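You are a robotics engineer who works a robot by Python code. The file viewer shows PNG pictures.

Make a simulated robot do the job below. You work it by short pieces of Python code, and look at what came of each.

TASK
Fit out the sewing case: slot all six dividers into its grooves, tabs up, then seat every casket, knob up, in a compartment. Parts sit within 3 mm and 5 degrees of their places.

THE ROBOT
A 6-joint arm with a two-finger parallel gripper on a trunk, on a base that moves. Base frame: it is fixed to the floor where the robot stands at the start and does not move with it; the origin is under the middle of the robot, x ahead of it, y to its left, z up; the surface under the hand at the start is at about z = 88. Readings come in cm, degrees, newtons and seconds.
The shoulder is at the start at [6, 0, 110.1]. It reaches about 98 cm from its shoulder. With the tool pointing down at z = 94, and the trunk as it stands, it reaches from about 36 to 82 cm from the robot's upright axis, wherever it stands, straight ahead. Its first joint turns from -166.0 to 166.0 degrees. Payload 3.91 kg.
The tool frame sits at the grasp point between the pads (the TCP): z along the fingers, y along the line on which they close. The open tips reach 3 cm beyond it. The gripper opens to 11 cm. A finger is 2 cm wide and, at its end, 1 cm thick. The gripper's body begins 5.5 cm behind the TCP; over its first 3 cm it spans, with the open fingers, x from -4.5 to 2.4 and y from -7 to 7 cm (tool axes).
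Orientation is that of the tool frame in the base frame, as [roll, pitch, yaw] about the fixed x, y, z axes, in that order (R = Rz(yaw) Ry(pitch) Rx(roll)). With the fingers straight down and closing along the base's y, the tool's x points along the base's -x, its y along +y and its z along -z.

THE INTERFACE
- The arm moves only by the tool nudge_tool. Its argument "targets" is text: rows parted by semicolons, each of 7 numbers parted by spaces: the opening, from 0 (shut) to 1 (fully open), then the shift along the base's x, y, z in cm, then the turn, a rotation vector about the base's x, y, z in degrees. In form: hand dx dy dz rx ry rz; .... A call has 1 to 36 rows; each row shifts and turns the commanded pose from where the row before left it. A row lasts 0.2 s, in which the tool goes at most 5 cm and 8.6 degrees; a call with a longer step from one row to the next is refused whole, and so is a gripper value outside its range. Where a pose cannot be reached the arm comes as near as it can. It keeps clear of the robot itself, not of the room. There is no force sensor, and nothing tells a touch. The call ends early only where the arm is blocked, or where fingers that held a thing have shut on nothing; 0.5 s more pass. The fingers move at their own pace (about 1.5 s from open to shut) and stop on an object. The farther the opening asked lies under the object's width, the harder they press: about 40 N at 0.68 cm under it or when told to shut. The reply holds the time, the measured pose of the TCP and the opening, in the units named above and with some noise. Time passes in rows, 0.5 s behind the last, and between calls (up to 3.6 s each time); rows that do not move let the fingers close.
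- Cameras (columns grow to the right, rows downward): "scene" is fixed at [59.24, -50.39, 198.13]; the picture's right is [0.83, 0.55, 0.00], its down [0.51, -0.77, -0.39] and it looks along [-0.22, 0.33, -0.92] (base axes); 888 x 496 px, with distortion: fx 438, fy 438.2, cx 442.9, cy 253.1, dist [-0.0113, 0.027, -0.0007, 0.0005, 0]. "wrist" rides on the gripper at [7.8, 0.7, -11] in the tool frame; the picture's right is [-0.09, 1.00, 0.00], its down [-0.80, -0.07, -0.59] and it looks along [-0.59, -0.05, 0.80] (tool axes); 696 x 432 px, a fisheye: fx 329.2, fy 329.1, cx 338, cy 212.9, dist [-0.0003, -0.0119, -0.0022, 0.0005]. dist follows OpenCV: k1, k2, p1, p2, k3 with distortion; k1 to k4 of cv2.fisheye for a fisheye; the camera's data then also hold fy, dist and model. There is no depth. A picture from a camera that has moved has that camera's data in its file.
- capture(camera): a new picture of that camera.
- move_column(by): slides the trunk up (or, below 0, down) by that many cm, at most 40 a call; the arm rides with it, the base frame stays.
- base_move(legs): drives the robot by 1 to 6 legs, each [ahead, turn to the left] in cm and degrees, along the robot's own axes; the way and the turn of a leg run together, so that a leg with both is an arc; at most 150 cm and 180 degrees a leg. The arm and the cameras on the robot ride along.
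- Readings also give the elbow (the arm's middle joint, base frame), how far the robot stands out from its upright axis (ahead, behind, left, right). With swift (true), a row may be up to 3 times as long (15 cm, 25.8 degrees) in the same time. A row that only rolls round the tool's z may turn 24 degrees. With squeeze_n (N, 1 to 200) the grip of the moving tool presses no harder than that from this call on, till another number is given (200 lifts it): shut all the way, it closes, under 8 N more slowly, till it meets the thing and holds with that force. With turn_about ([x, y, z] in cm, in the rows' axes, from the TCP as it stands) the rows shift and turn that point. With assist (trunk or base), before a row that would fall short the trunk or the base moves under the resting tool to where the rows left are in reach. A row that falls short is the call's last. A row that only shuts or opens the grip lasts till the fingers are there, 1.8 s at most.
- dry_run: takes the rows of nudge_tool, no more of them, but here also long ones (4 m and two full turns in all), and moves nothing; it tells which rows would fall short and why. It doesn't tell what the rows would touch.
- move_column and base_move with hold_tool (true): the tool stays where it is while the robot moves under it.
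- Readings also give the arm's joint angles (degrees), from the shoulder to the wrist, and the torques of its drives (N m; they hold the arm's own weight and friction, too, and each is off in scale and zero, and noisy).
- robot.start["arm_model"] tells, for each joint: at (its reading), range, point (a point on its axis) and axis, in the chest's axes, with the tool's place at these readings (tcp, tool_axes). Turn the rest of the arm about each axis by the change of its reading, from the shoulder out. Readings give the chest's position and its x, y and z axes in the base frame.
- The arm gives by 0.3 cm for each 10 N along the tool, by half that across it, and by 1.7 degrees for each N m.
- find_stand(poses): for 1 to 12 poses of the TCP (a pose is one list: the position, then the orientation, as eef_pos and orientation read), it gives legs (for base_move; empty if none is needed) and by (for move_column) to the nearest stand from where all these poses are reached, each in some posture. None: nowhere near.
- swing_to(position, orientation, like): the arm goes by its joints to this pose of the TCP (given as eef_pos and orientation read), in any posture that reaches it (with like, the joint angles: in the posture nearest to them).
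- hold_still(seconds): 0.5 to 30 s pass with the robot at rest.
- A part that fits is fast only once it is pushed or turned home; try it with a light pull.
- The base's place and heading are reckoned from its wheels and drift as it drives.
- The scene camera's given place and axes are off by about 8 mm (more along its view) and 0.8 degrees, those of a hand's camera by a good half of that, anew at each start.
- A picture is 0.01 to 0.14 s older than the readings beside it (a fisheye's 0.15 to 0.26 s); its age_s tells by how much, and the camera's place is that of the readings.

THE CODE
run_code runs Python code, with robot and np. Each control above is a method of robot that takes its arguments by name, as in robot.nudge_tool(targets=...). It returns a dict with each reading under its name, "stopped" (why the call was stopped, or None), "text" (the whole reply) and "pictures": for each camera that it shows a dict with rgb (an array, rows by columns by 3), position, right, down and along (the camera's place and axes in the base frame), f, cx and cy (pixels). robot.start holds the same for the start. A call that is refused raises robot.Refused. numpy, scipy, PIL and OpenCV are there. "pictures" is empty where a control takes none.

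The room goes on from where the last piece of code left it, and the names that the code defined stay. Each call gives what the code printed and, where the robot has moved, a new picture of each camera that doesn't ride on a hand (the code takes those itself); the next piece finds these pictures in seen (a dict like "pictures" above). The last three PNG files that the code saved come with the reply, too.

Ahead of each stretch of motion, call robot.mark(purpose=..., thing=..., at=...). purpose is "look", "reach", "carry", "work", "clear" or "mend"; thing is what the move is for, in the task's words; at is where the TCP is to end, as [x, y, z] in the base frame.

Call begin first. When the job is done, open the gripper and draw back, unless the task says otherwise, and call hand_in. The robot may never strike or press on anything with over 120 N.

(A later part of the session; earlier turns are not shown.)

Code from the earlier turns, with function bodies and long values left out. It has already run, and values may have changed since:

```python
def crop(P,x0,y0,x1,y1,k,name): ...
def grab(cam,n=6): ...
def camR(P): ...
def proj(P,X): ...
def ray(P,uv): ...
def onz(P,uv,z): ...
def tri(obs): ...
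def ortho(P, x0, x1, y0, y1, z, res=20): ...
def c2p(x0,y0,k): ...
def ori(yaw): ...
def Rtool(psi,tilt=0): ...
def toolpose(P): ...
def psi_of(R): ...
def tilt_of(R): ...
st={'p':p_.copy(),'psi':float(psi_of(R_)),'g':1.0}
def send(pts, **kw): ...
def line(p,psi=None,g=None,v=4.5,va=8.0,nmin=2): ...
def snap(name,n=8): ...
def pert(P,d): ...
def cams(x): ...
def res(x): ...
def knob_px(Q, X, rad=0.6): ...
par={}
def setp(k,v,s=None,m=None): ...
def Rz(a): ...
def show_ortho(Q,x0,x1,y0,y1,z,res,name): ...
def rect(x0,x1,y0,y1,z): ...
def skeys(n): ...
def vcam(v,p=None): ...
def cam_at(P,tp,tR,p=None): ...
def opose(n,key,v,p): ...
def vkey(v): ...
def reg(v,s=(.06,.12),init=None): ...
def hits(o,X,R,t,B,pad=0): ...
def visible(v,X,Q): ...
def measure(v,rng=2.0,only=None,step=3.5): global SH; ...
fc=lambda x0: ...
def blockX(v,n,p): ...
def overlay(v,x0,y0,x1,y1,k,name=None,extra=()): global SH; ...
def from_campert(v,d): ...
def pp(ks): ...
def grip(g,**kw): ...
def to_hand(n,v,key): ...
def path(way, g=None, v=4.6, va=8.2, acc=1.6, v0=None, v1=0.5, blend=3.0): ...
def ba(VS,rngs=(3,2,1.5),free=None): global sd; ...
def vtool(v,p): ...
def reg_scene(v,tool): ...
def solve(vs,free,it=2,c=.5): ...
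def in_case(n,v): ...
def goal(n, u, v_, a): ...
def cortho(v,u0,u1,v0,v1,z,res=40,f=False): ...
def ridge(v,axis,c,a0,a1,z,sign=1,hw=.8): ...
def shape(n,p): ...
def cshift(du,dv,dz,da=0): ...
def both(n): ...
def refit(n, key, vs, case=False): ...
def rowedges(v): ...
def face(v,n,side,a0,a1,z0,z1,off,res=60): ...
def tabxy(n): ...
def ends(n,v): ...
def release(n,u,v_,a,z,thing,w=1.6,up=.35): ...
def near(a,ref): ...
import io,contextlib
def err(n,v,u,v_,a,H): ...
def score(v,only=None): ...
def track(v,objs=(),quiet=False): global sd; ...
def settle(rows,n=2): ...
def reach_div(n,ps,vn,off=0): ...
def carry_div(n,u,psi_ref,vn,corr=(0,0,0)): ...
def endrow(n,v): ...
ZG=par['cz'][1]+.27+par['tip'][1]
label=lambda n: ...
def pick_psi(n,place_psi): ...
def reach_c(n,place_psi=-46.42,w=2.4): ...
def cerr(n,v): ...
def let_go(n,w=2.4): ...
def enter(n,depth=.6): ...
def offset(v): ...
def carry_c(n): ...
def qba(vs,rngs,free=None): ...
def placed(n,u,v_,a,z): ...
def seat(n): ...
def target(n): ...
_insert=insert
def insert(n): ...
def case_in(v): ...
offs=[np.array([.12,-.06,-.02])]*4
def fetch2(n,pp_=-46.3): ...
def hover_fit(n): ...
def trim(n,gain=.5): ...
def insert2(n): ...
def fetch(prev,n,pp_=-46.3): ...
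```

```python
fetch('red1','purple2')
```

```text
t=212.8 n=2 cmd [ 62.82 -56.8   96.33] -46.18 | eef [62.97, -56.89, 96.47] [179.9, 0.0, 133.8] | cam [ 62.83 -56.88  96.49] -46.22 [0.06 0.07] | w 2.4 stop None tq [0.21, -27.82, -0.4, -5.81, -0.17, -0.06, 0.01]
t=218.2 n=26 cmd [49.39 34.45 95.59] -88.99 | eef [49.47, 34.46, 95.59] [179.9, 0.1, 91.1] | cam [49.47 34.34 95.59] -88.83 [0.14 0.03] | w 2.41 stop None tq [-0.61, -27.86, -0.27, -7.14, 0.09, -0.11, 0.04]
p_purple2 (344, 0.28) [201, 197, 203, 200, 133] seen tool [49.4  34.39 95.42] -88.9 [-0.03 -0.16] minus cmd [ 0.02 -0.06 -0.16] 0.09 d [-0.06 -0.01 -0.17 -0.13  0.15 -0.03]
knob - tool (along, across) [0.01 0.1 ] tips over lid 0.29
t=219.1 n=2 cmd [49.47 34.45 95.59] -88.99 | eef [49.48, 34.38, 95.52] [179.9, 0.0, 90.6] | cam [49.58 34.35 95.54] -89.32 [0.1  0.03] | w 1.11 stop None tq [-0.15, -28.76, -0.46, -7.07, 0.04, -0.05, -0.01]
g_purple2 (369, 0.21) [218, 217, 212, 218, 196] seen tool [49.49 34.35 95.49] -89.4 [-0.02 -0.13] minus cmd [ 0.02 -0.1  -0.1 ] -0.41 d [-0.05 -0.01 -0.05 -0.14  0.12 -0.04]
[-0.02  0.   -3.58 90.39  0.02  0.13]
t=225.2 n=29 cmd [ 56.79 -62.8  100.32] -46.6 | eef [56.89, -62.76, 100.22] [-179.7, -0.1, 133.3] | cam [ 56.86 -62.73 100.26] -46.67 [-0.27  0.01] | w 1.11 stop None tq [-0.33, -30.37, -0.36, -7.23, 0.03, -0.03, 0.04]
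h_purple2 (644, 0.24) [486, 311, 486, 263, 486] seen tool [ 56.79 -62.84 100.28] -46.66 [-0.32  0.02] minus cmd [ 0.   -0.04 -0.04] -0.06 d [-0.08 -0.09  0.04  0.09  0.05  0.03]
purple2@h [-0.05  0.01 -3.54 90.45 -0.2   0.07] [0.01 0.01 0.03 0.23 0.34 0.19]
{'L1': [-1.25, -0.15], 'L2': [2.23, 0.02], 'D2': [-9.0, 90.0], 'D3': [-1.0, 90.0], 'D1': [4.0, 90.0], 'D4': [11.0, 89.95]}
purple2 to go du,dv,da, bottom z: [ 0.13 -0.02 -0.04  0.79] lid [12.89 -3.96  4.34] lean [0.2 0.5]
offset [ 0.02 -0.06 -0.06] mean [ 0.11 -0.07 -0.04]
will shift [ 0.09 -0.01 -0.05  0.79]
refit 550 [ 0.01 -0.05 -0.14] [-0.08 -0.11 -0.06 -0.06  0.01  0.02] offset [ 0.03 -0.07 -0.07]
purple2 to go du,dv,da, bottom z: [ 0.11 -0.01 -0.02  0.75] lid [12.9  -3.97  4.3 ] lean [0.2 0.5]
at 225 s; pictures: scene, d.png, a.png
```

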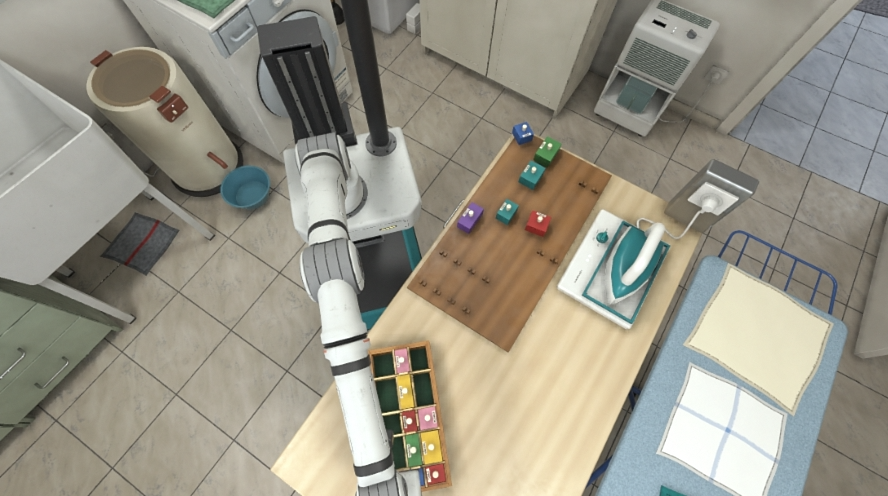

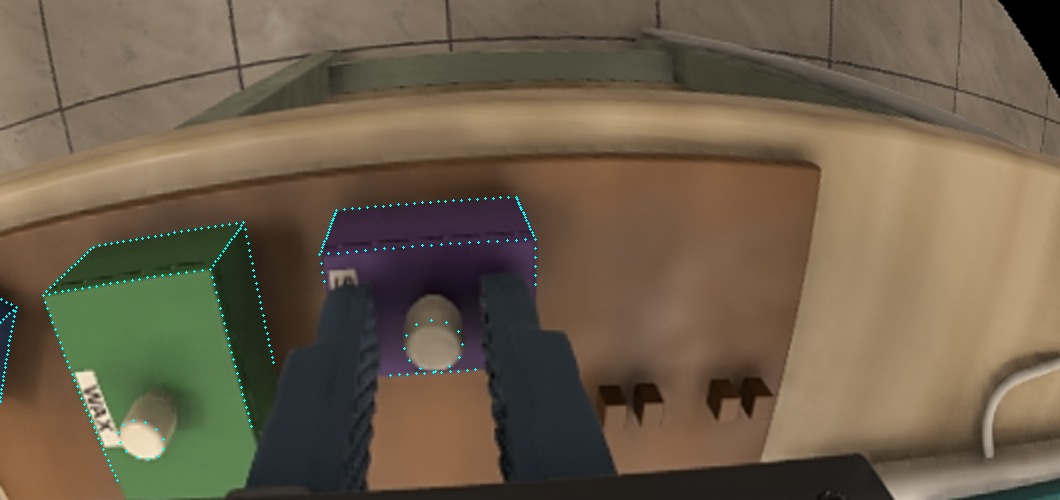

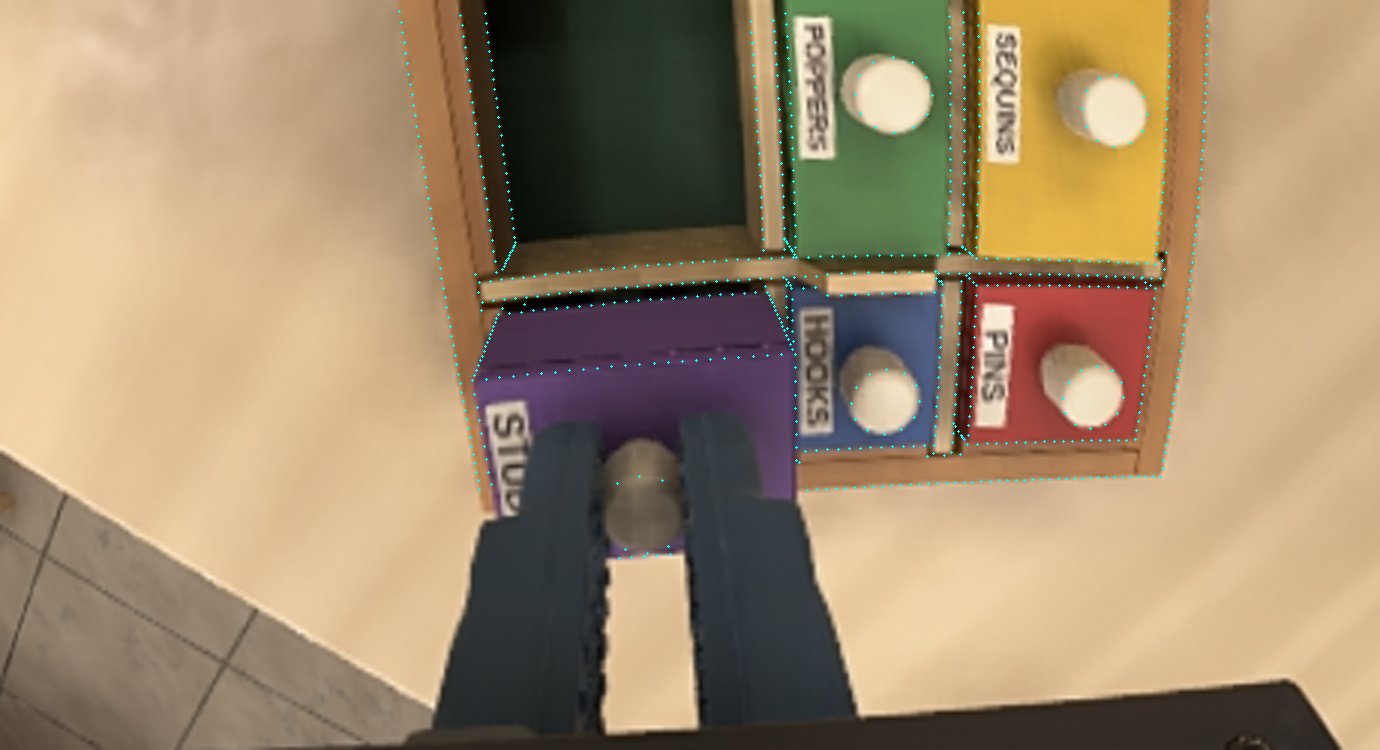

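```python
print(insert('purple2'))
```

```text
shift [ 0.1  -0.01 -0.02  0.75]
t=226.6 n=6 cmd [ 56.83 -62.86  98.96] -46.61 | eef [56.96, -62.85, 98.99] [-179.7, -0.2, 133.3] | cam [ 56.77 -63.03  98.92] -46.78 [-0.35 -0.04] | w 1.11 stop None tq [-0.04, -29.69, -0.27, -7.65, 0.02, 0.12, 0.01]
e_purple2 (673, 0.16) [569, 392, 342, 568, 208] seen tool [ 56.87 -62.86  98.96] -46.67 [-0.31 -0.09] minus cmd [ 0.04  0.   -0.01] -0.05 d [ 0.01  0.08  0.   -0.04 -0.04  0.07]
slip [-0.   -0.01 -0.03  0.29  0.01 -0.1 ] dtq [ 0.29  0.68  0.09 -0.42 -0.01  0.15 -0.03] fit 41
purple2 to go du,dv,da, bottom z: [ 0.06 -0.05 -0.31 -0.5 ] lid [12.95 -3.93  3.05] lean [0.2 0.5]
offset [ 0.01 -0.   -0.05]
t=228.1 n=7 cmd [ 56.81 -62.9   96.25] -46.61 | eef [56.89, -62.98, 96.49] [-179.8, 0.0, 133.3] | cam [ 56.87 -62.93  96.52] -46.74 [-0.2  -0.02] | w 1.11 stop None tq [0.1, -27.73, -0.39, -5.84, 0.18, -0.06, -0.05]
s_purple2 (757, 0.21) [579, 184, 408, 584, 262] seen tool [ 56.88 -62.92  96.49] -46.65 [-0.17 -0.13] minus cmd [ 0.07 -0.02  0.23] -0.03 d [ 0.01  0.04 -0.02 -0.05 -0.    0.07]
lid at [13.01 -3.96  0.58] dtq [ 0.43  2.64 -0.03  1.39  0.15 -0.03 -0.09]
True
at 228 s; pictures: scene, b.png, c.png
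```

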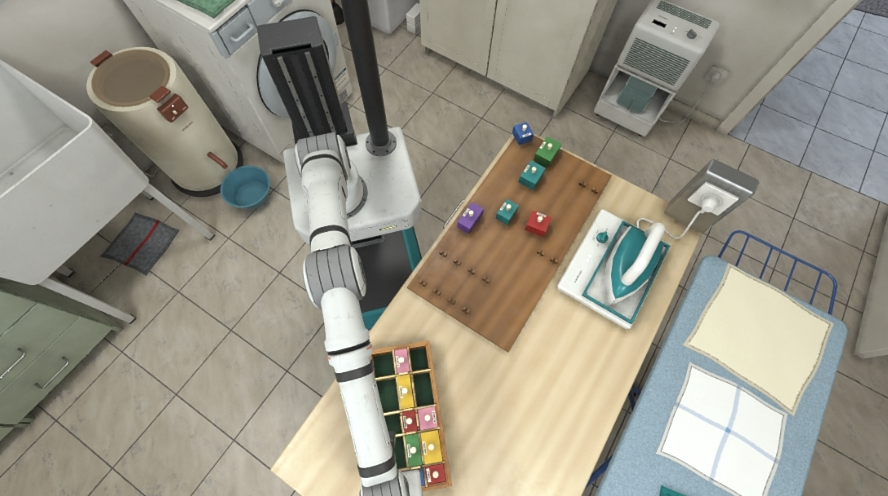

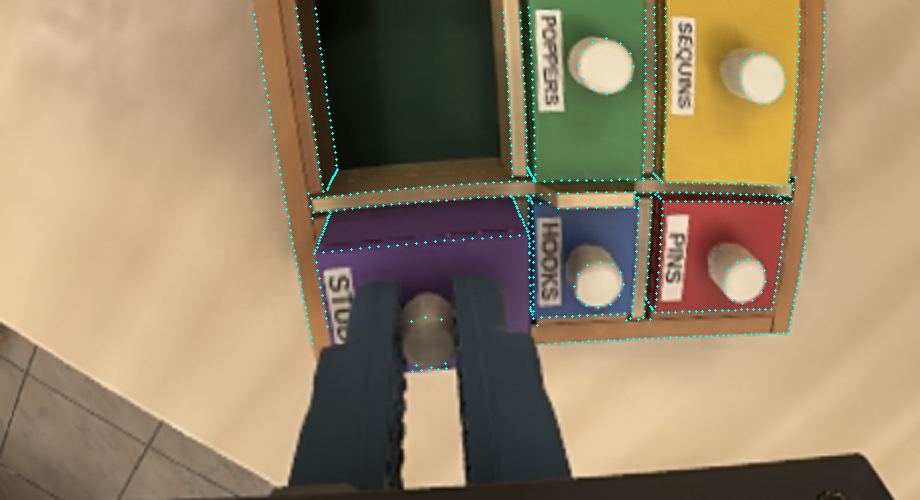

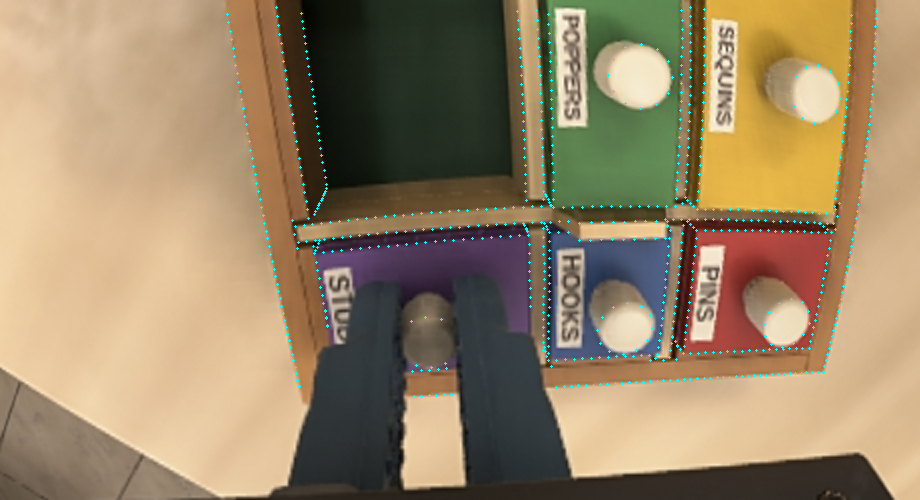

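```python
fetch('purple2','teal3')
```

```text
t=229.1 n=2 cmd [ 56.81 -62.9   96.45] -46.61 | eef [56.94, -62.94, 96.46] [-179.8, 0.0, 133.3] | cam [ 56.79 -63.09  96.47] -46.68 [-0.19  0.13] | w 2.39 stop None tq [-0.07, -30.59, -0.37, -7.26, 0.03, 0.05, -0.04]
t=234.2 n=25 cmd [42.03 22.58 95.59] -88.78 | eef [42.47, 22.64, 95.64] [-179.9, 0.0, 91.3] | cam [42.32 22.64 95.59] -88.55 [-0.1   0.03] | w 2.39 stop None tq [-0.23, -23.06, -0.37, -5.51, 0.11, -0.12, -0.02]
p_teal3 (187, 0.24) [138, 137, 135, 96, 137] seen tool [42.43 22.58 95.7 ] -88.64 [-0.14  0.02] minus cmd [ 0.4  -0.01  0.11] 0.14 d [ 0.03 -0.06  0.09  0.01  0.04 -0.01]
knob - tool (along, across) [ 0.07 -0.27] tips over lid 0.56
t=235.1 n=2 cmd [41.81 22.58 95.59] -88.78 | eef [42.1, 22.45, 95.58] [-179.9, 0.0, 91.3] | cam [42.07 22.45 95.66] -88.62 [0.01 0.05] | w 1.09 stop None tq [0.12, -22.54, -0.37, -5.74, -0.02, -0.01, 0.01]
g_teal3 (182, 0.18) [137, 137, 112, 137, 33] seen tool [42.06 22.56 95.62] -88.65 [-0.08 -0.01] minus cmd [ 0.25 -0.02  0.03] 0.12 d [-0.02  0.11 -0.   -0.04  0.03  0.  ]
[  0.09  -0.01  -3.71 179.69   0.08   0.01]
t=240.4 n=25 cmd [ 52.91 -58.76 100.45] -45.9 | eef [53.25, -58.75, 100.52] [-179.6, -0.2, 133.9] | cam [ 53.02 -58.76 100.45] -46.07 [-0.34  0.02] | w 1.09 stop None tq [0.12, -27.72, -0.28, -7.33, 0.08, -0.02, -0.02]
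h_teal3 (800, 0.23) [618, 376, 596, 618, 248] seen tool [ 53.07 -58.67 100.48] -45.96 [-0.29 -0.12] minus cmd [0.15 0.09 0.02] -0.06 d [-0.07  0.08 -0.01 -0.06 -0.09  0.13]
teal3@h [  0.09   0.01  -3.67 179.45  -0.25   0.57] [0.01 0.01 0.02 0.18 0.35 0.15]
{'L1': [-1.24, 0.01], 'L2': [2.24, -0.23], 'D2': [-9.0, 90.0], 'D3': [-1.0, 90.0], 'D1': [4.0, 89.96], 'D4': [11.02, 90.09]}
teal3 to go du,dv,da, bottom z: [ 0.13 -0.18  0.37  0.95] lid [ 7.42 -3.78  4.5 ] lean [0.7 0.5]
offset [ 0.01  0.13 -0.17] mean [ 0.1  -0.06 -0.04]
will shift [ 0.1  -0.06  0.3   0.95]
refit 663 [0.14 0.09 0.05] [-0.08  0.08  0.01 -0.02 -0.09  0.01] offset [ 0.01  0.13 -0.18]
teal3 to go du,dv,da, bottom z: [ 0.14 -0.17  0.39  0.95] lid [ 7.42 -3.79  4.5 ] lean [0.7 0.5]
at 240 s; pictures: scene, d.png, a.png
```

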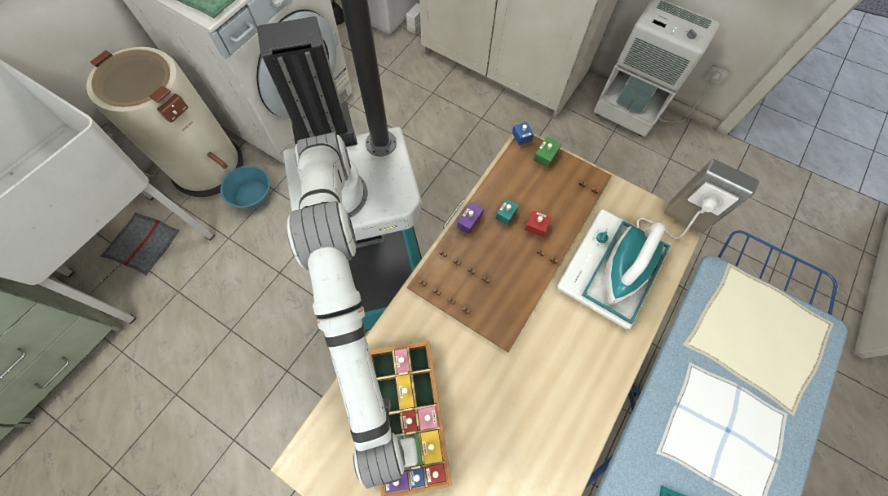

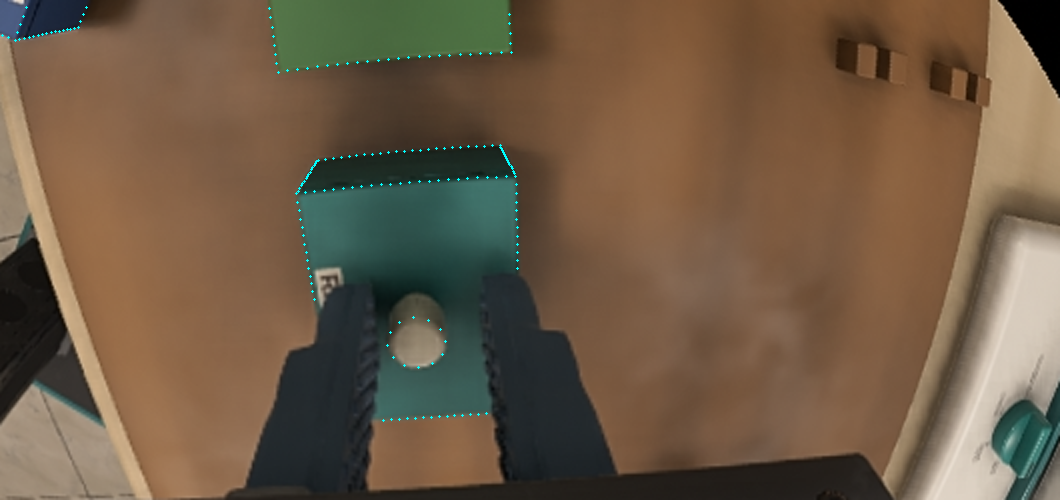

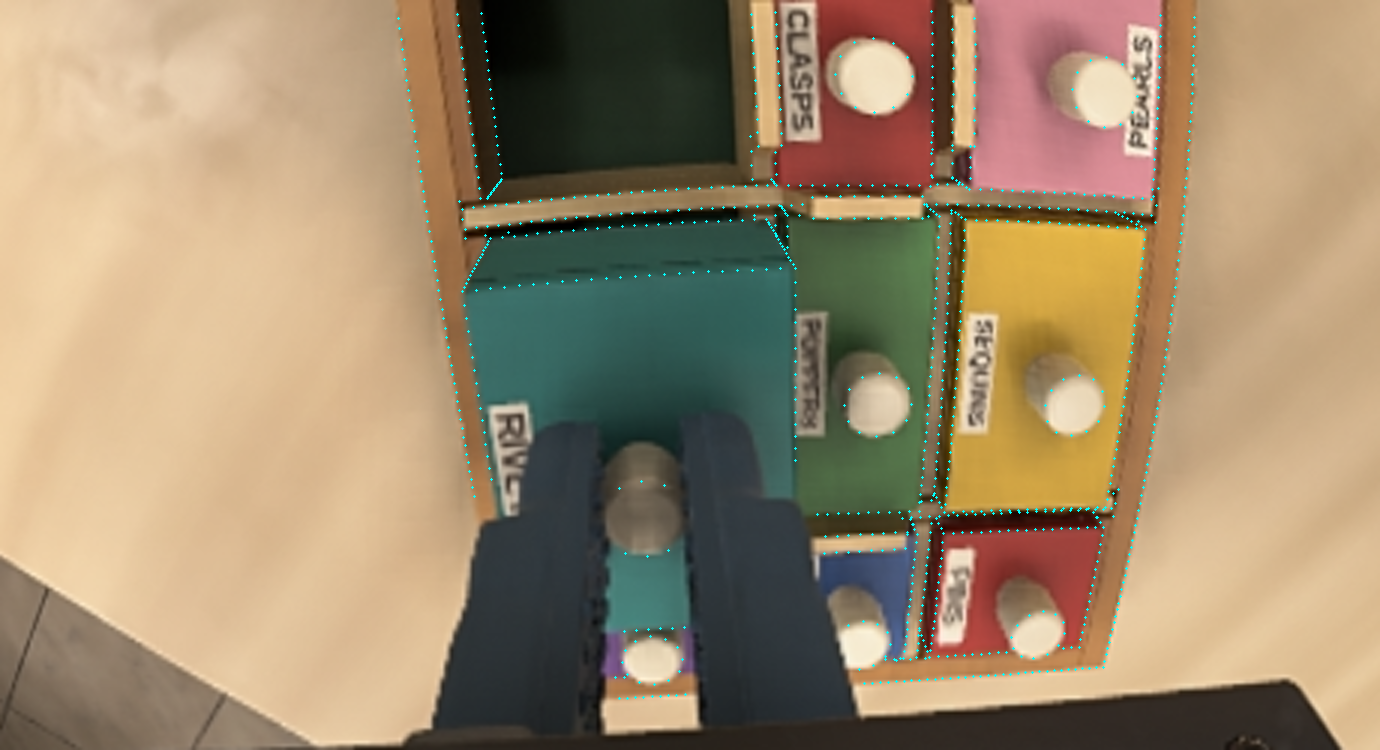

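```python
def trim_insert(n):
    trim(n,.4)
    with contextlib.redirect_stdout(io.StringIO()): e=np.array(cerr(n,'h_'+n))
    if np.abs(e[:2]).max()<.11 and abs(e[2])<.8: return insert2(n)
    print('CHECK')
print(trim_insert('teal3'))
```

```text
t=241.0 n=3 cmd [ 52.92 -58.91  99.8 ] -45.59 | eef [53.12, -58.96, 99.83] [-179.9, -0.2, 134.2] | cam [ 53.11 -58.97  99.78] -45.76 [-0.15  0.16] | w 1.09 stop None tq [-0.44, -28.06, -0.37, -7.4, -0.08, 0.02, 0.04]
h_teal3 (822, 0.2) [664, 356, 506, 665, 286] seen tool [ 53.02 -58.92  99.93] -45.59 [0.01 0.17] minus cmd [ 0.1  -0.02  0.13] -0.0 d [-0.09  0.04  0.12  0.05 -0.19  0.19]
refit 669 [ 0.09 -0.    0.14] [-0.1   0.06  0.14  0.06 -0.12  0.16] offset [ 0.05  0.08 -0.03]
teal3 to go du,dv,da, bottom z: [-0.03 -0.03 -0.09  0.35] lid [ 7.57 -3.97  3.9 ] lean [ 0.7 -0.1]
shift [ 0.   -0.02 -0.07  0.35]
t=242.3 n=5 cmd [ 52.89 -58.9   98.86] -45.65 | eef [53.05, -58.9, 98.87] [-179.9, -0.2, 134.2] | cam [ 52.92 -58.93  98.93] -45.77 [-0.16  0.12] | w 1.09 stop None tq [-0.4, -28.24, -0.31, -6.87, -0.02, -0.09, 0.04]
e_teal3 (818, 0.22) [669, 659, 593, 665, 632] seen tool [ 52.98 -58.92  98.87] -45.83 [-0.18  0.1 ] minus cmd [ 0.09 -0.02  0.01] -0.17 d [-0.   -0.   -0.04 -0.   -0.01 -0.04]
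slip [-0.04  0.02  0.09 -0.16 -0.1   0.44] dtq [ 0.04 -0.18  0.06  0.53  0.06 -0.11  0.  ] fit 78
teal3 to go du,dv,da, bottom z: [ 0.06  0.01  0.28 -0.64] lid [ 7.51 -3.99  2.91] lean [1.2 0.1]
offset [ 0.05  0.04 -0.17]
t=243.6 n=6 cmd [ 52.88 -58.89  96.35] -45.65 | eef [52.95, -58.87, 96.65] [-179.9, 0.0, 134.2] | cam [ 52.9  -58.88  96.67] -45.77 [ 0.   -0.04] | w 1.09 stop None tq [-0.76, -24.72, -0.4, -4.74, 0.03, 0.22, 0.05]
s_teal3 (839, 0.23) [680, 680, 301, 680, 361] seen tool [ 52.99 -58.84  96.61] -45.84 [-0.21 -0.01] minus cmd [0.11 0.05 0.26] -0.18 d [ 0.07  0.03 -0.05  0.04  0.17 -0.05]
lid at [ 7.47 -3.94  0.65] dtq [-0.32  3.34 -0.03  2.66  0.11  0.2   0.01]
True
at 244 s; pictures: scene, a.png, b.png, c.png
```

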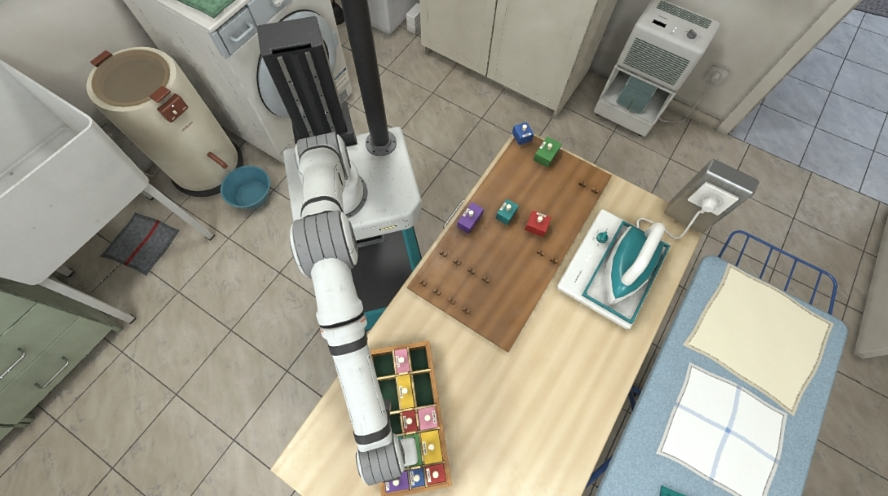

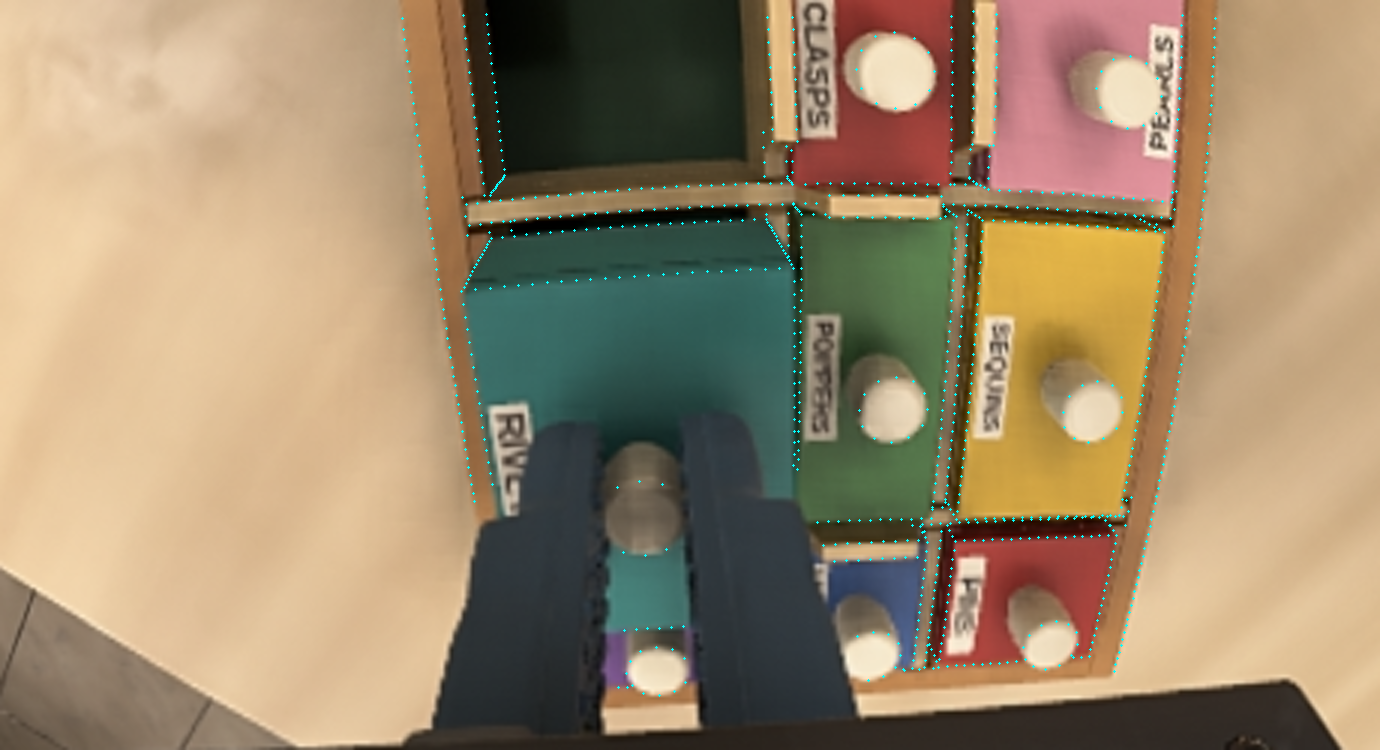

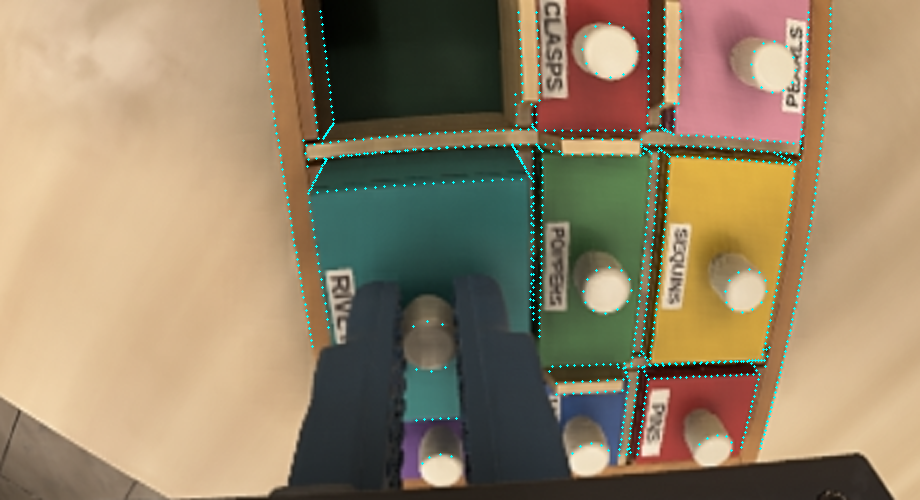

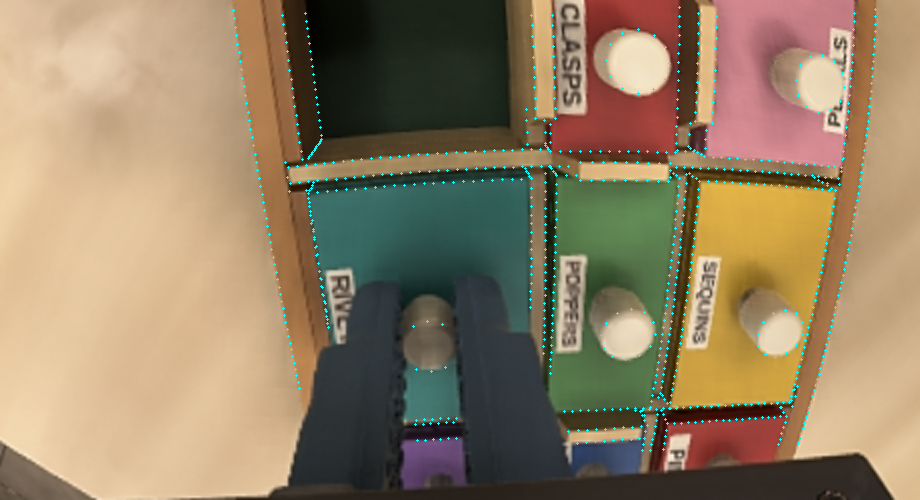

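```python
_pp=pick_psi
def pick_psi(n,place_psi):
    a=_pp(n,place_psi); return a+180 if n=='blue1' else a
ps=pick_psi('blue1',-46.3); d=np.r_[par['blue1'][:2],100.5]-st['p']-[0,0,4.5]
o=robot.dry_run(targets=f"0 0 0 4.5 0 0 0; 0.2 {d[0]:.2f} {d[1]:.2f} {d[2]:.2f} 0 0 {ps-st['psi']:.1f}; 0.2 0 0 -5 0 0 0; 0 0 0 8 0 0 0"); print(ps,o['text'])
ZG-=.1
if o['text'].startswith('every row'): fetch('teal3','blue1')
```

```text
55.921705616169916 every row is in reach
t=244.4 n=2 cmd [ 52.88 -58.89  96.55] -45.65 | eef [52.98, -58.8, 96.52] [-179.8, 0.0, 134.2] | cam [ 52.99 -58.68  96.59] -45.74 [-0.01 -0.1 ] | w 2.4 stop None tq [-0.13, -27.48, -0.33, -6.83, 0.02, 0.07, -0.01]
t=250.1 n=27 cmd [32.39 33.92 95.49] 55.92 | eef [32.53, 33.72, 95.46] [-179.8, -0.1, -124.3] | cam [32.48 33.69 95.46] 55.61 [-0.06 -0.09] | w 2.4 stop None tq [0.0, -23.42, -0.36, -5.66, 0.04, -0.06, -0.01]
p_blue1 (204, 0.2) [141, 69, 141, 48, 141] seen tool [32.44 33.59 95.45] 55.79 [ 0.09 -0.22] minus cmd [ 0.05 -0.33 -0.04] -0.14 d [-0.07 -0.12 -0.01 -0.08 -0.06  0.13]
knob - tool (along, across) [0.26 0.09] tips over lid 0.31
t=250.9 n=1 cmd [32.39 33.92 95.49] 55.92 | eef [32.52, 33.71, 95.43] [-179.8, -0.1, -124.3] | cam [32.48 33.69 95.42] 55.61 [-0.06 -0.08] | w 1.11 stop None tq [-0.11, -23.87, -0.3, -5.91, 0.05, 0.01, -0.02]
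g_blue1 (215, 0.15) [151, 72, 152, 107, 134] seen tool [32.48 33.65 95.38] 55.63 [ 0.02 -0.2 ] minus cmd [ 0.09 -0.27 -0.11] -0.29 d [-0.03 -0.04 -0.04 -0.06  0.   -0.03]
[  0.24   0.    -3.47 -90.09   0.13  -0.15]
t=256.4 n=27 cmd [ 48.66 -54.32 101.31] -46.1 | eef [48.71, -54.22, 101.39] [-179.9, 0.0, 133.8] | cam [ 48.62 -54.3  101.43] -46.11 [-0.01  0.05] | w 1.11 stop None tq [-0.32, -24.96, -0.37, -6.55, 0.0, 0.0, 0.02]
h_blue1 (782, 0.29) [568, 374, 566, 559, 397] seen tool [ 48.6  -54.21 101.38] -46.3 [-0.03 -0.15] minus cmd [-0.06  0.11  0.07] -0.2 d [-0.07  0.04 -0.04 -0.14 -0.01 -0.15]
blue1@h [  0.26  -0.    -3.48 -90.09  -0.14   0.35] [0.01 0.01 0.02 0.23 0.35 0.17]
{'L1': [-1.26, 0.05], 'L2': [2.23, -0.21], 'D2': [-9.0, 90.0], 'D3': [-0.98, 90.0], 'D1': [3.96, 90.22], 'D4': [11.0, 90.0]}
blue1 to go du,dv,da, bottom z: [ 0.19 -0.06  0.03  1.94] lid [ 1.33 -3.93  5.49] lean [0.3 0.2]
offset [-0.08  0.01 -0.09] mean [ 0.09 -0.05 -0.06]
will shift [ 0.1  -0.02  0.01  1.94]
refit 635 [-0.05  0.07  0.  ] [-0.06  0.01 -0.1  -0.04 -0.05 -0.05] offset [-0.08  0.01 -0.1 ]
blue1 to go du,dv,da, bottom z: [ 0.19 -0.06  0.04  1.95] lid [ 1.33 -3.93  5.5 ] lean [0.3 0.2]
at 256 s; pictures: scene, d.png, a.png
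```

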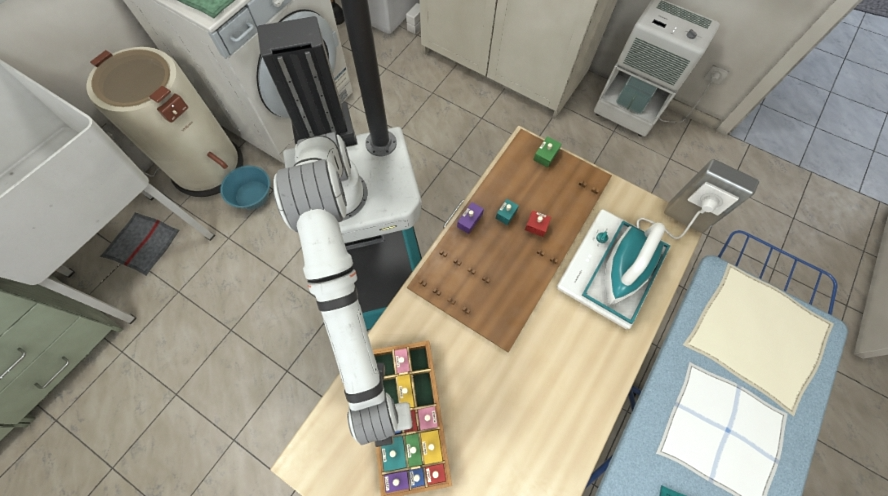

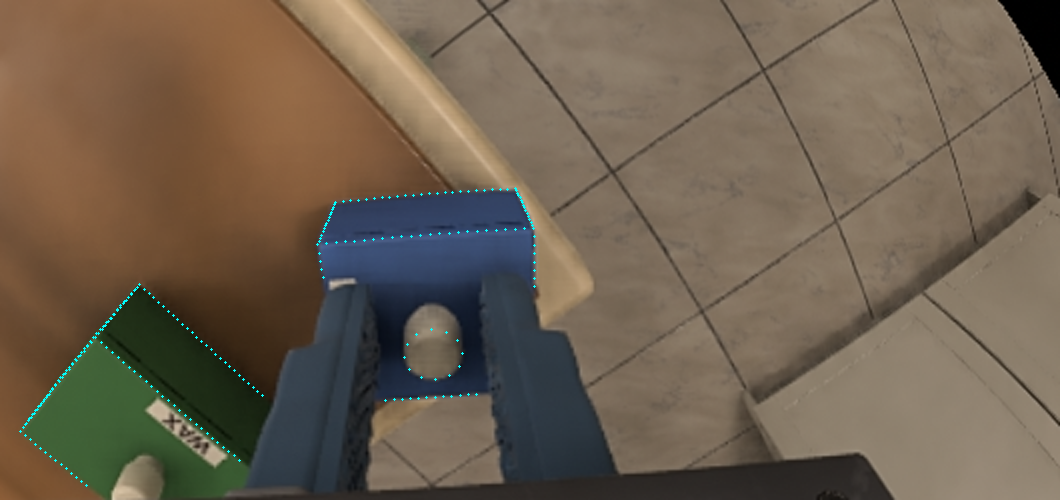

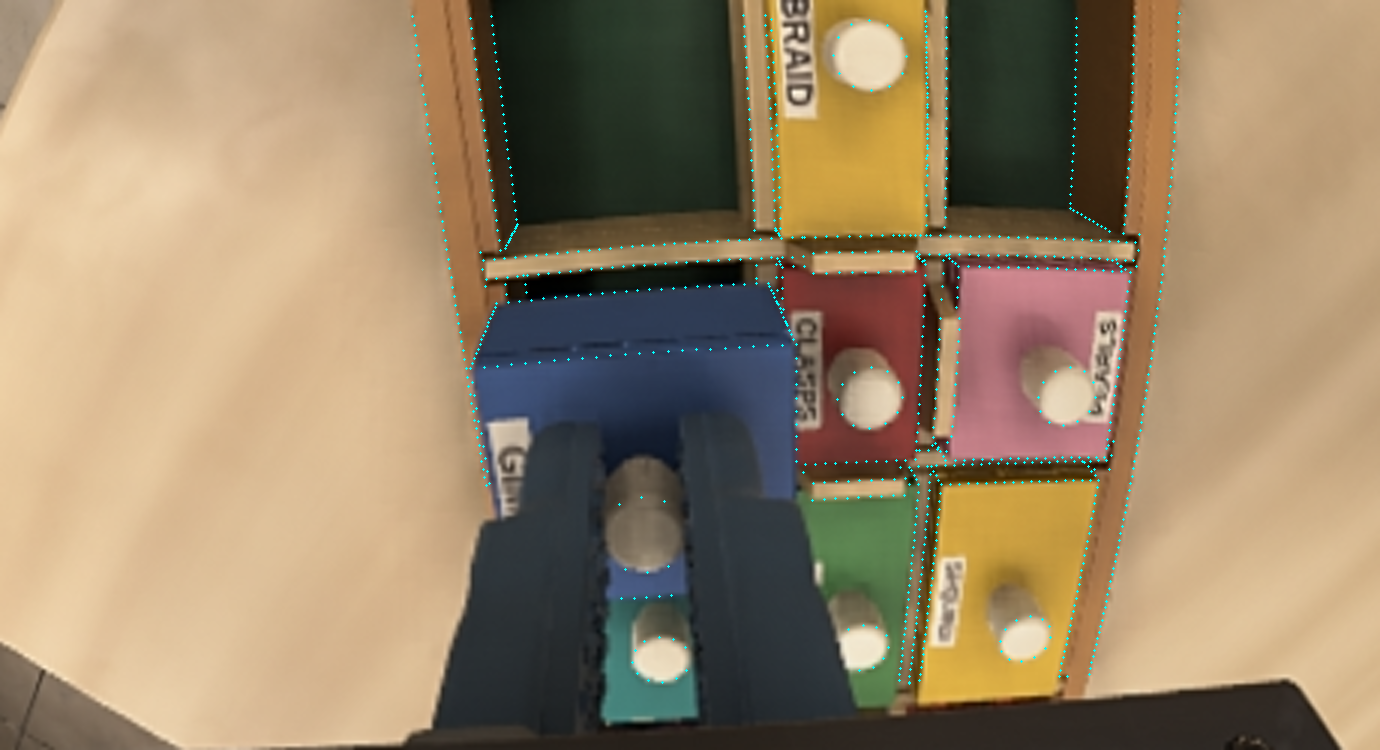

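```python
n='blue1'
send(settle([(0,*cshift(.11,-.07,-d,0)) for d in(.3,.7,1.2,1.6)],1))
snap('h_'+n); track('h_'+n,[n+'@h']); hover_fit(n)
e=np.array(cerr(n,'h_'+n))
if np.abs(e[:2]).max()<.11 and abs(e[2])<.8: print(insert2(n))
```

```text
t=257.6 n=5 cmd [ 48.68 -54.45  99.71] -46.1 | eef [48.9, -54.58, 99.78] [-179.9, -0.1, 133.8] | cam [ 48.69 -54.51  99.62] -46.19 [-0.07  0.15] | w 1.11 stop None tq [0.19, -24.93, -0.39, -6.86, 0.13, -0.07, -0.05]
h_blue1 (813, 0.2) [631, 629, 352, 630, 351] seen tool [ 48.83 -54.48  99.74] -46.17 [-0.02 -0.01] minus cmd [ 0.14 -0.03  0.03] -0.07 d [ 0.03  0.07  0.04 -0.08 -0.09  0.02]
refit 644 [ 0.14 -0.04  0.02] [ 0.03  0.06  0.03 -0.02 -0.11  0.04] offset [ 0.12  0.08 -0.06]
blue1 to go du,dv,da, bottom z: [-0.13 -0.07  0.01  0.37] lid [ 1.64 -3.93  3.92] lean [ 0.4 -0. ]
blue1 to go du,dv,da, bottom z: [-0.13 -0.07  0.01  0.37] lid [ 1.64 -3.93  3.92] lean [ 0.4 -0. ]
at 258 s; pictures: scene, a.png
```

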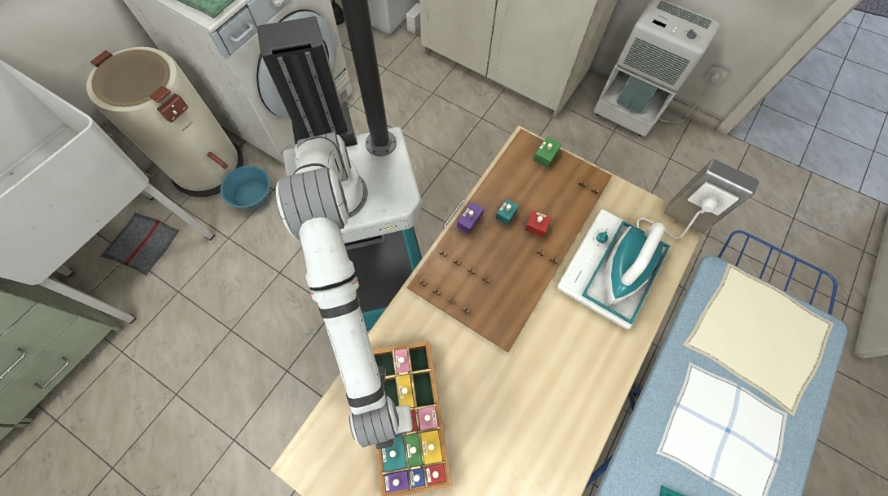

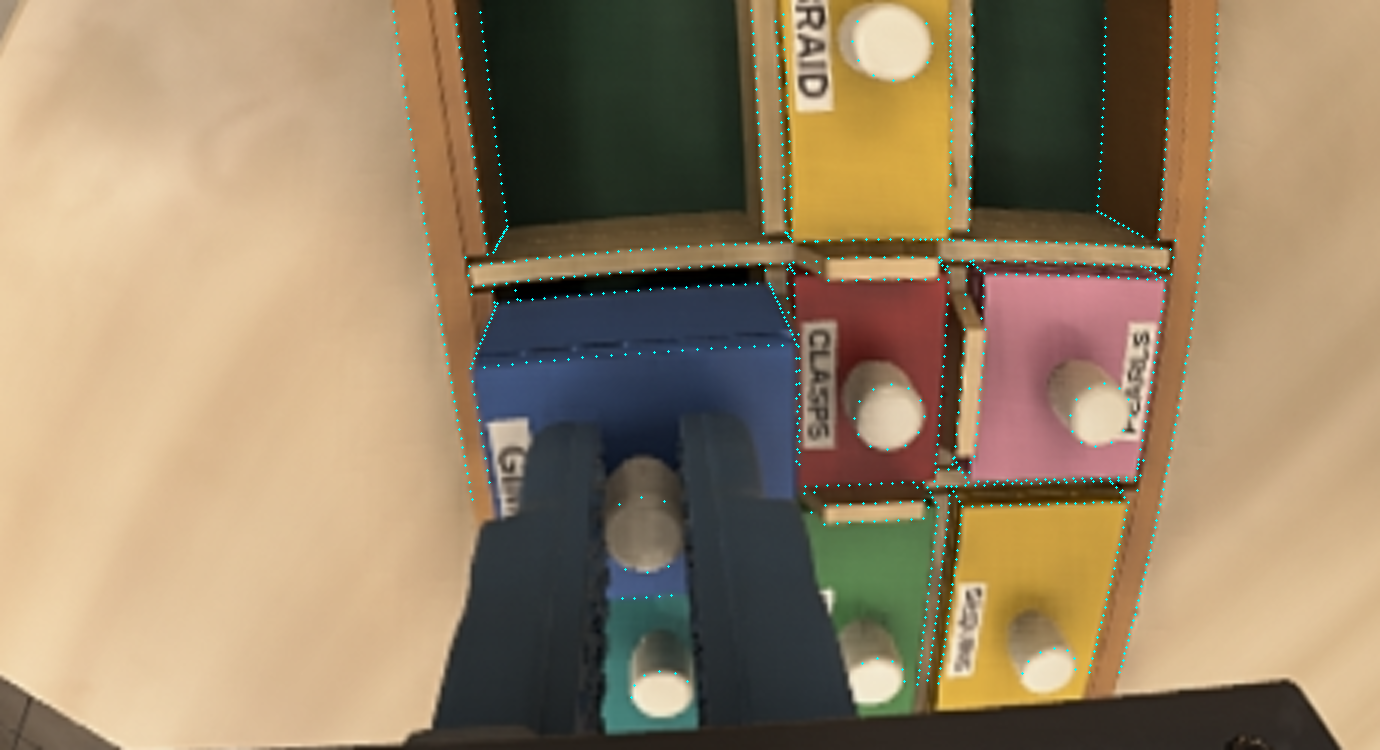

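```python
print(insert2('blue1'))
```

```text
shift [-0.08 -0.05  0.01  0.37]
t=259.0 n=5 cmd [ 48.57 -54.41  98.74] -46.09 | eef [48.71, -54.45, 98.75] [-179.9, -0.1, 133.8] | cam [ 48.71 -54.53  98.71] -46.16 [-0.07  0.06] | w 1.11 stop None tq [0.0, -24.68, -0.35, -6.91, 0.02, -0.02, -0.01]
e_blue1 (781, 0.21) [606, 283, 603, 603, 406] seen tool [ 48.63 -54.45  98.78] -46.15 [0.01 0.04] minus cmd [ 0.06 -0.04  0.04] -0.06 d [-0.08  0.04  0.05  0.01 -0.11  0.03]
slip [-0.01  0.01  0.02 -0.03 -0.06  0.24] dtq [-0.19  0.25  0.04 -0.05 -0.11  0.05  0.04] fit 43
blue1 to go du,dv,da, bottom z: [ 0.06  0.05  0.04 -0.56] lid [ 1.46 -4.04  2.99] lean [0.6 0. ]
offset [ 0.06  0.02 -0.06]
t=260.4 n=6 cmd [ 48.59 -54.4   96.13] -46.09 | eef [48.64, -54.42, 96.4] [180.0, -0.1, 133.8] | cam [ 48.56 -54.34  96.52] -46.2 [0.06 0.22] | w 1.11 stop None tq [0.09, -22.67, -0.33, -5.01, 0.08, -0.3, -0.04]
s_blue1 (823, 0.24) [622, 360, 617, 377, 582] seen tool [ 48.59 -54.44  96.36] -45.99 [-0.06  0.2 ] minus cmd [ 0.01 -0.04  0.23] 0.1 d [-0.01 -0.06 -0.1   0.05  0.05  0.21]
lid at [ 1.42 -4.05  0.58] dtq [-0.1   2.26  0.06  1.85 -0.05 -0.23  0.01]
True
at 260 s; pictures: scene, b.png, c.png
```

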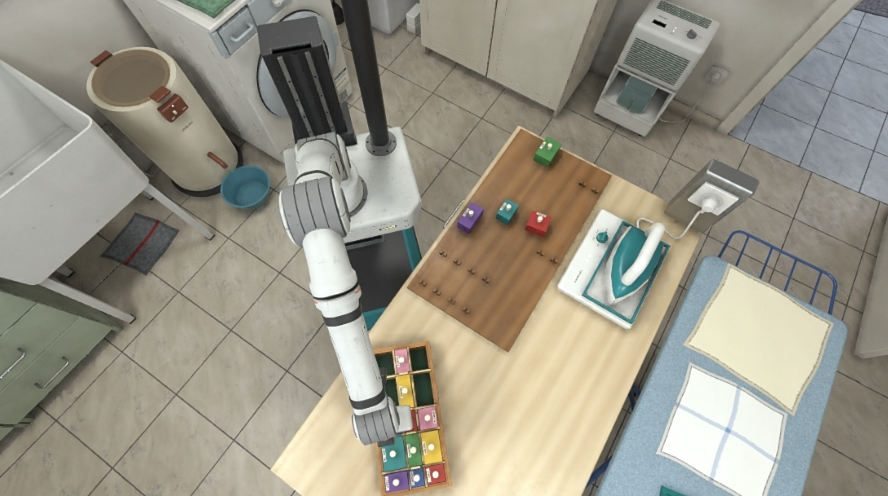

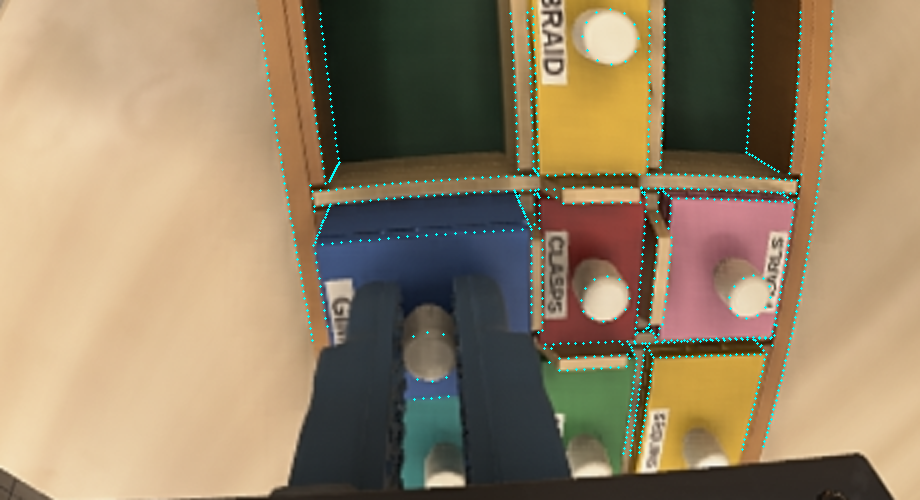

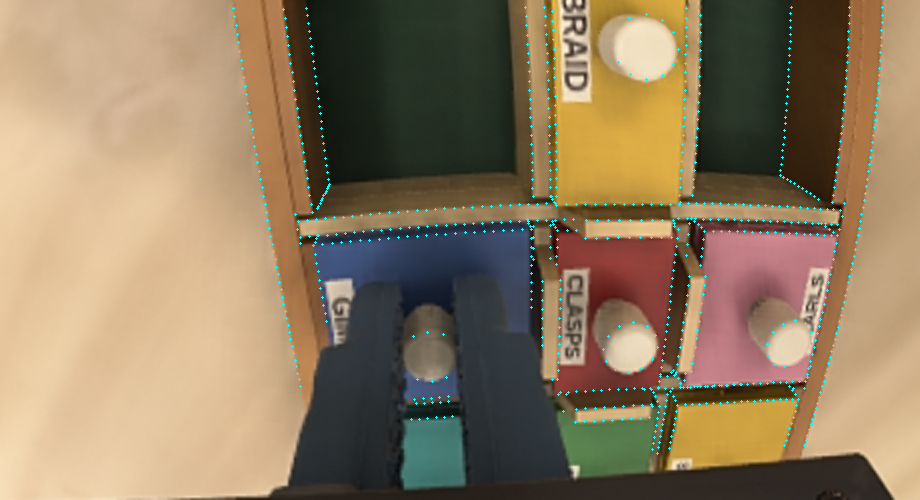

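```python
def insert(n):
    with contextlib.redirect_stdout(io.StringIO()): e=np.array(cerr(n,'h_'+n))
    o=offset('h_'+n); m=np.mean(offs[-8:],0); e[:2]+=np.array([.75,.5])*(o-m)[:2]; e[0]+=.03; e[2]*=.8; st['e']=e; print('shift',e.round(2))
    return _insert(n)
offs=[np.array([.07,.02,-.08])]*4
fetch('blue1','green2')
```

```text
t=261.1 n=2 cmd [ 48.59 -54.4   96.33] -46.09 | eef [48.65, -54.44, 96.36] [180.0, -0.1, 133.8] | cam [ 48.58 -54.36  96.48] -46.2 [0.07 0.24] | w 2.41 stop None tq [-0.29, -25.49, -0.31, -5.98, -0.04, -0.09, 0.03]
t=266.2 n=25 cmd [41.85 32.29 95.49] -89.16 | eef [42.05, 32.26, 95.64] [-179.8, -0.4, 90.5] | cam [41.93 32.27 95.52] -89.31 [-0.15  0.41] | w 2.41 stop None tq [-0.29, -26.52, -0.34, -6.18, 0.11, -0.11, -0.05]
p_green2 (114, 0.36) [61, 61, 45, 56, 49] seen tool [42.08 32.32 95.85] -89.43 [-0.15  0.3 ] minus cmd [0.23 0.04 0.36] -0.27 d [ 0.09  0.06  0.27 -0.1  -0.03 -0.02]
knob - tool (along, across) [ 0.13 -0.1 ] tips over lid 0.71
t=267.1 n=2 cmd [41.76 32.29 95.49] -89.16 | eef [41.87, 32.31, 95.57] [-179.8, -0.4, 90.6] | cam [41.87 32.15 95.62] -89.34 [-0.08  0.37] | w 1.13 stop None tq [-0.1, -25.69, -0.26, -6.39, 0.05, -0.06, -0.01]
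g_green2 (116, 0.32) [56, 61, 36, 54, 33] seen tool [41.87 32.24 95.58] -89.37 [-0.13  0.29] minus cmd [ 0.11 -0.05  0.09] -0.21 d [ 0.01  0.   -0.02 -0.09 -0.02 -0.  ]
[   0.12   -0.01   -3.67 -179.51    0.12   -0.3 ]
t=272.6 n=26 cmd [ 44.21 -49.8  100.41] -46.65 | eef [44.29, -49.76, 100.31] [179.9, -0.3, 133.1] | cam [ 44.24 -49.61 100.34] -46.82 [-0.08  0.17] | w 1.13 stop None tq [-0.23, -21.73, -0.35, -6.52, 0.07, 0.01, 0.01]
h_green2 (730, 0.25) [551, 331, 548, 383, 449] seen tool [ 44.08 -49.65 100.36] -46.78 [0.03 0.18] minus cmd [-0.13  0.14 -0.05] -0.12 d [-0.19  0.03  0.03 -0.05 -0.13  0.08]
green2@h [   0.09    0.04   -3.57 -179.17   -0.22    0.51] [0.01 0.01 0.02 0.16 0.34 0.14]
{'L1': [-1.27, 0.02], 'L2': [2.23, -0.15], 'D2': [-8.99, 90.08], 'D3': [-1.01, 89.83], 'D1': [4.0, 90.0], 'D4': [11.0, 90.0]}
green2 to go du,dv,da, bottom z: [ 0.32 -0.05 -0.29  0.89] lid [-5.28 -3.94  4.44] lean [0.7 0.2]
offset [-0.2   0.04 -0.13] mean [ 0.07  0.02 -0.08]
will shift [ 0.18 -0.04 -0.32  0.89]
refit 581 [-0.1   0.15 -0.06] [-0.15  0.04  0.02 -0.08  0.01  0.07] offset [-0.2   0.04 -0.13]
green2 to go du,dv,da, bottom z: [ 0.32 -0.05 -0.29  0.89] lid [-5.28 -3.94  4.44] lean [0.7 0.2]
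at 273 s; pictures: scene, d.png, a.png
```

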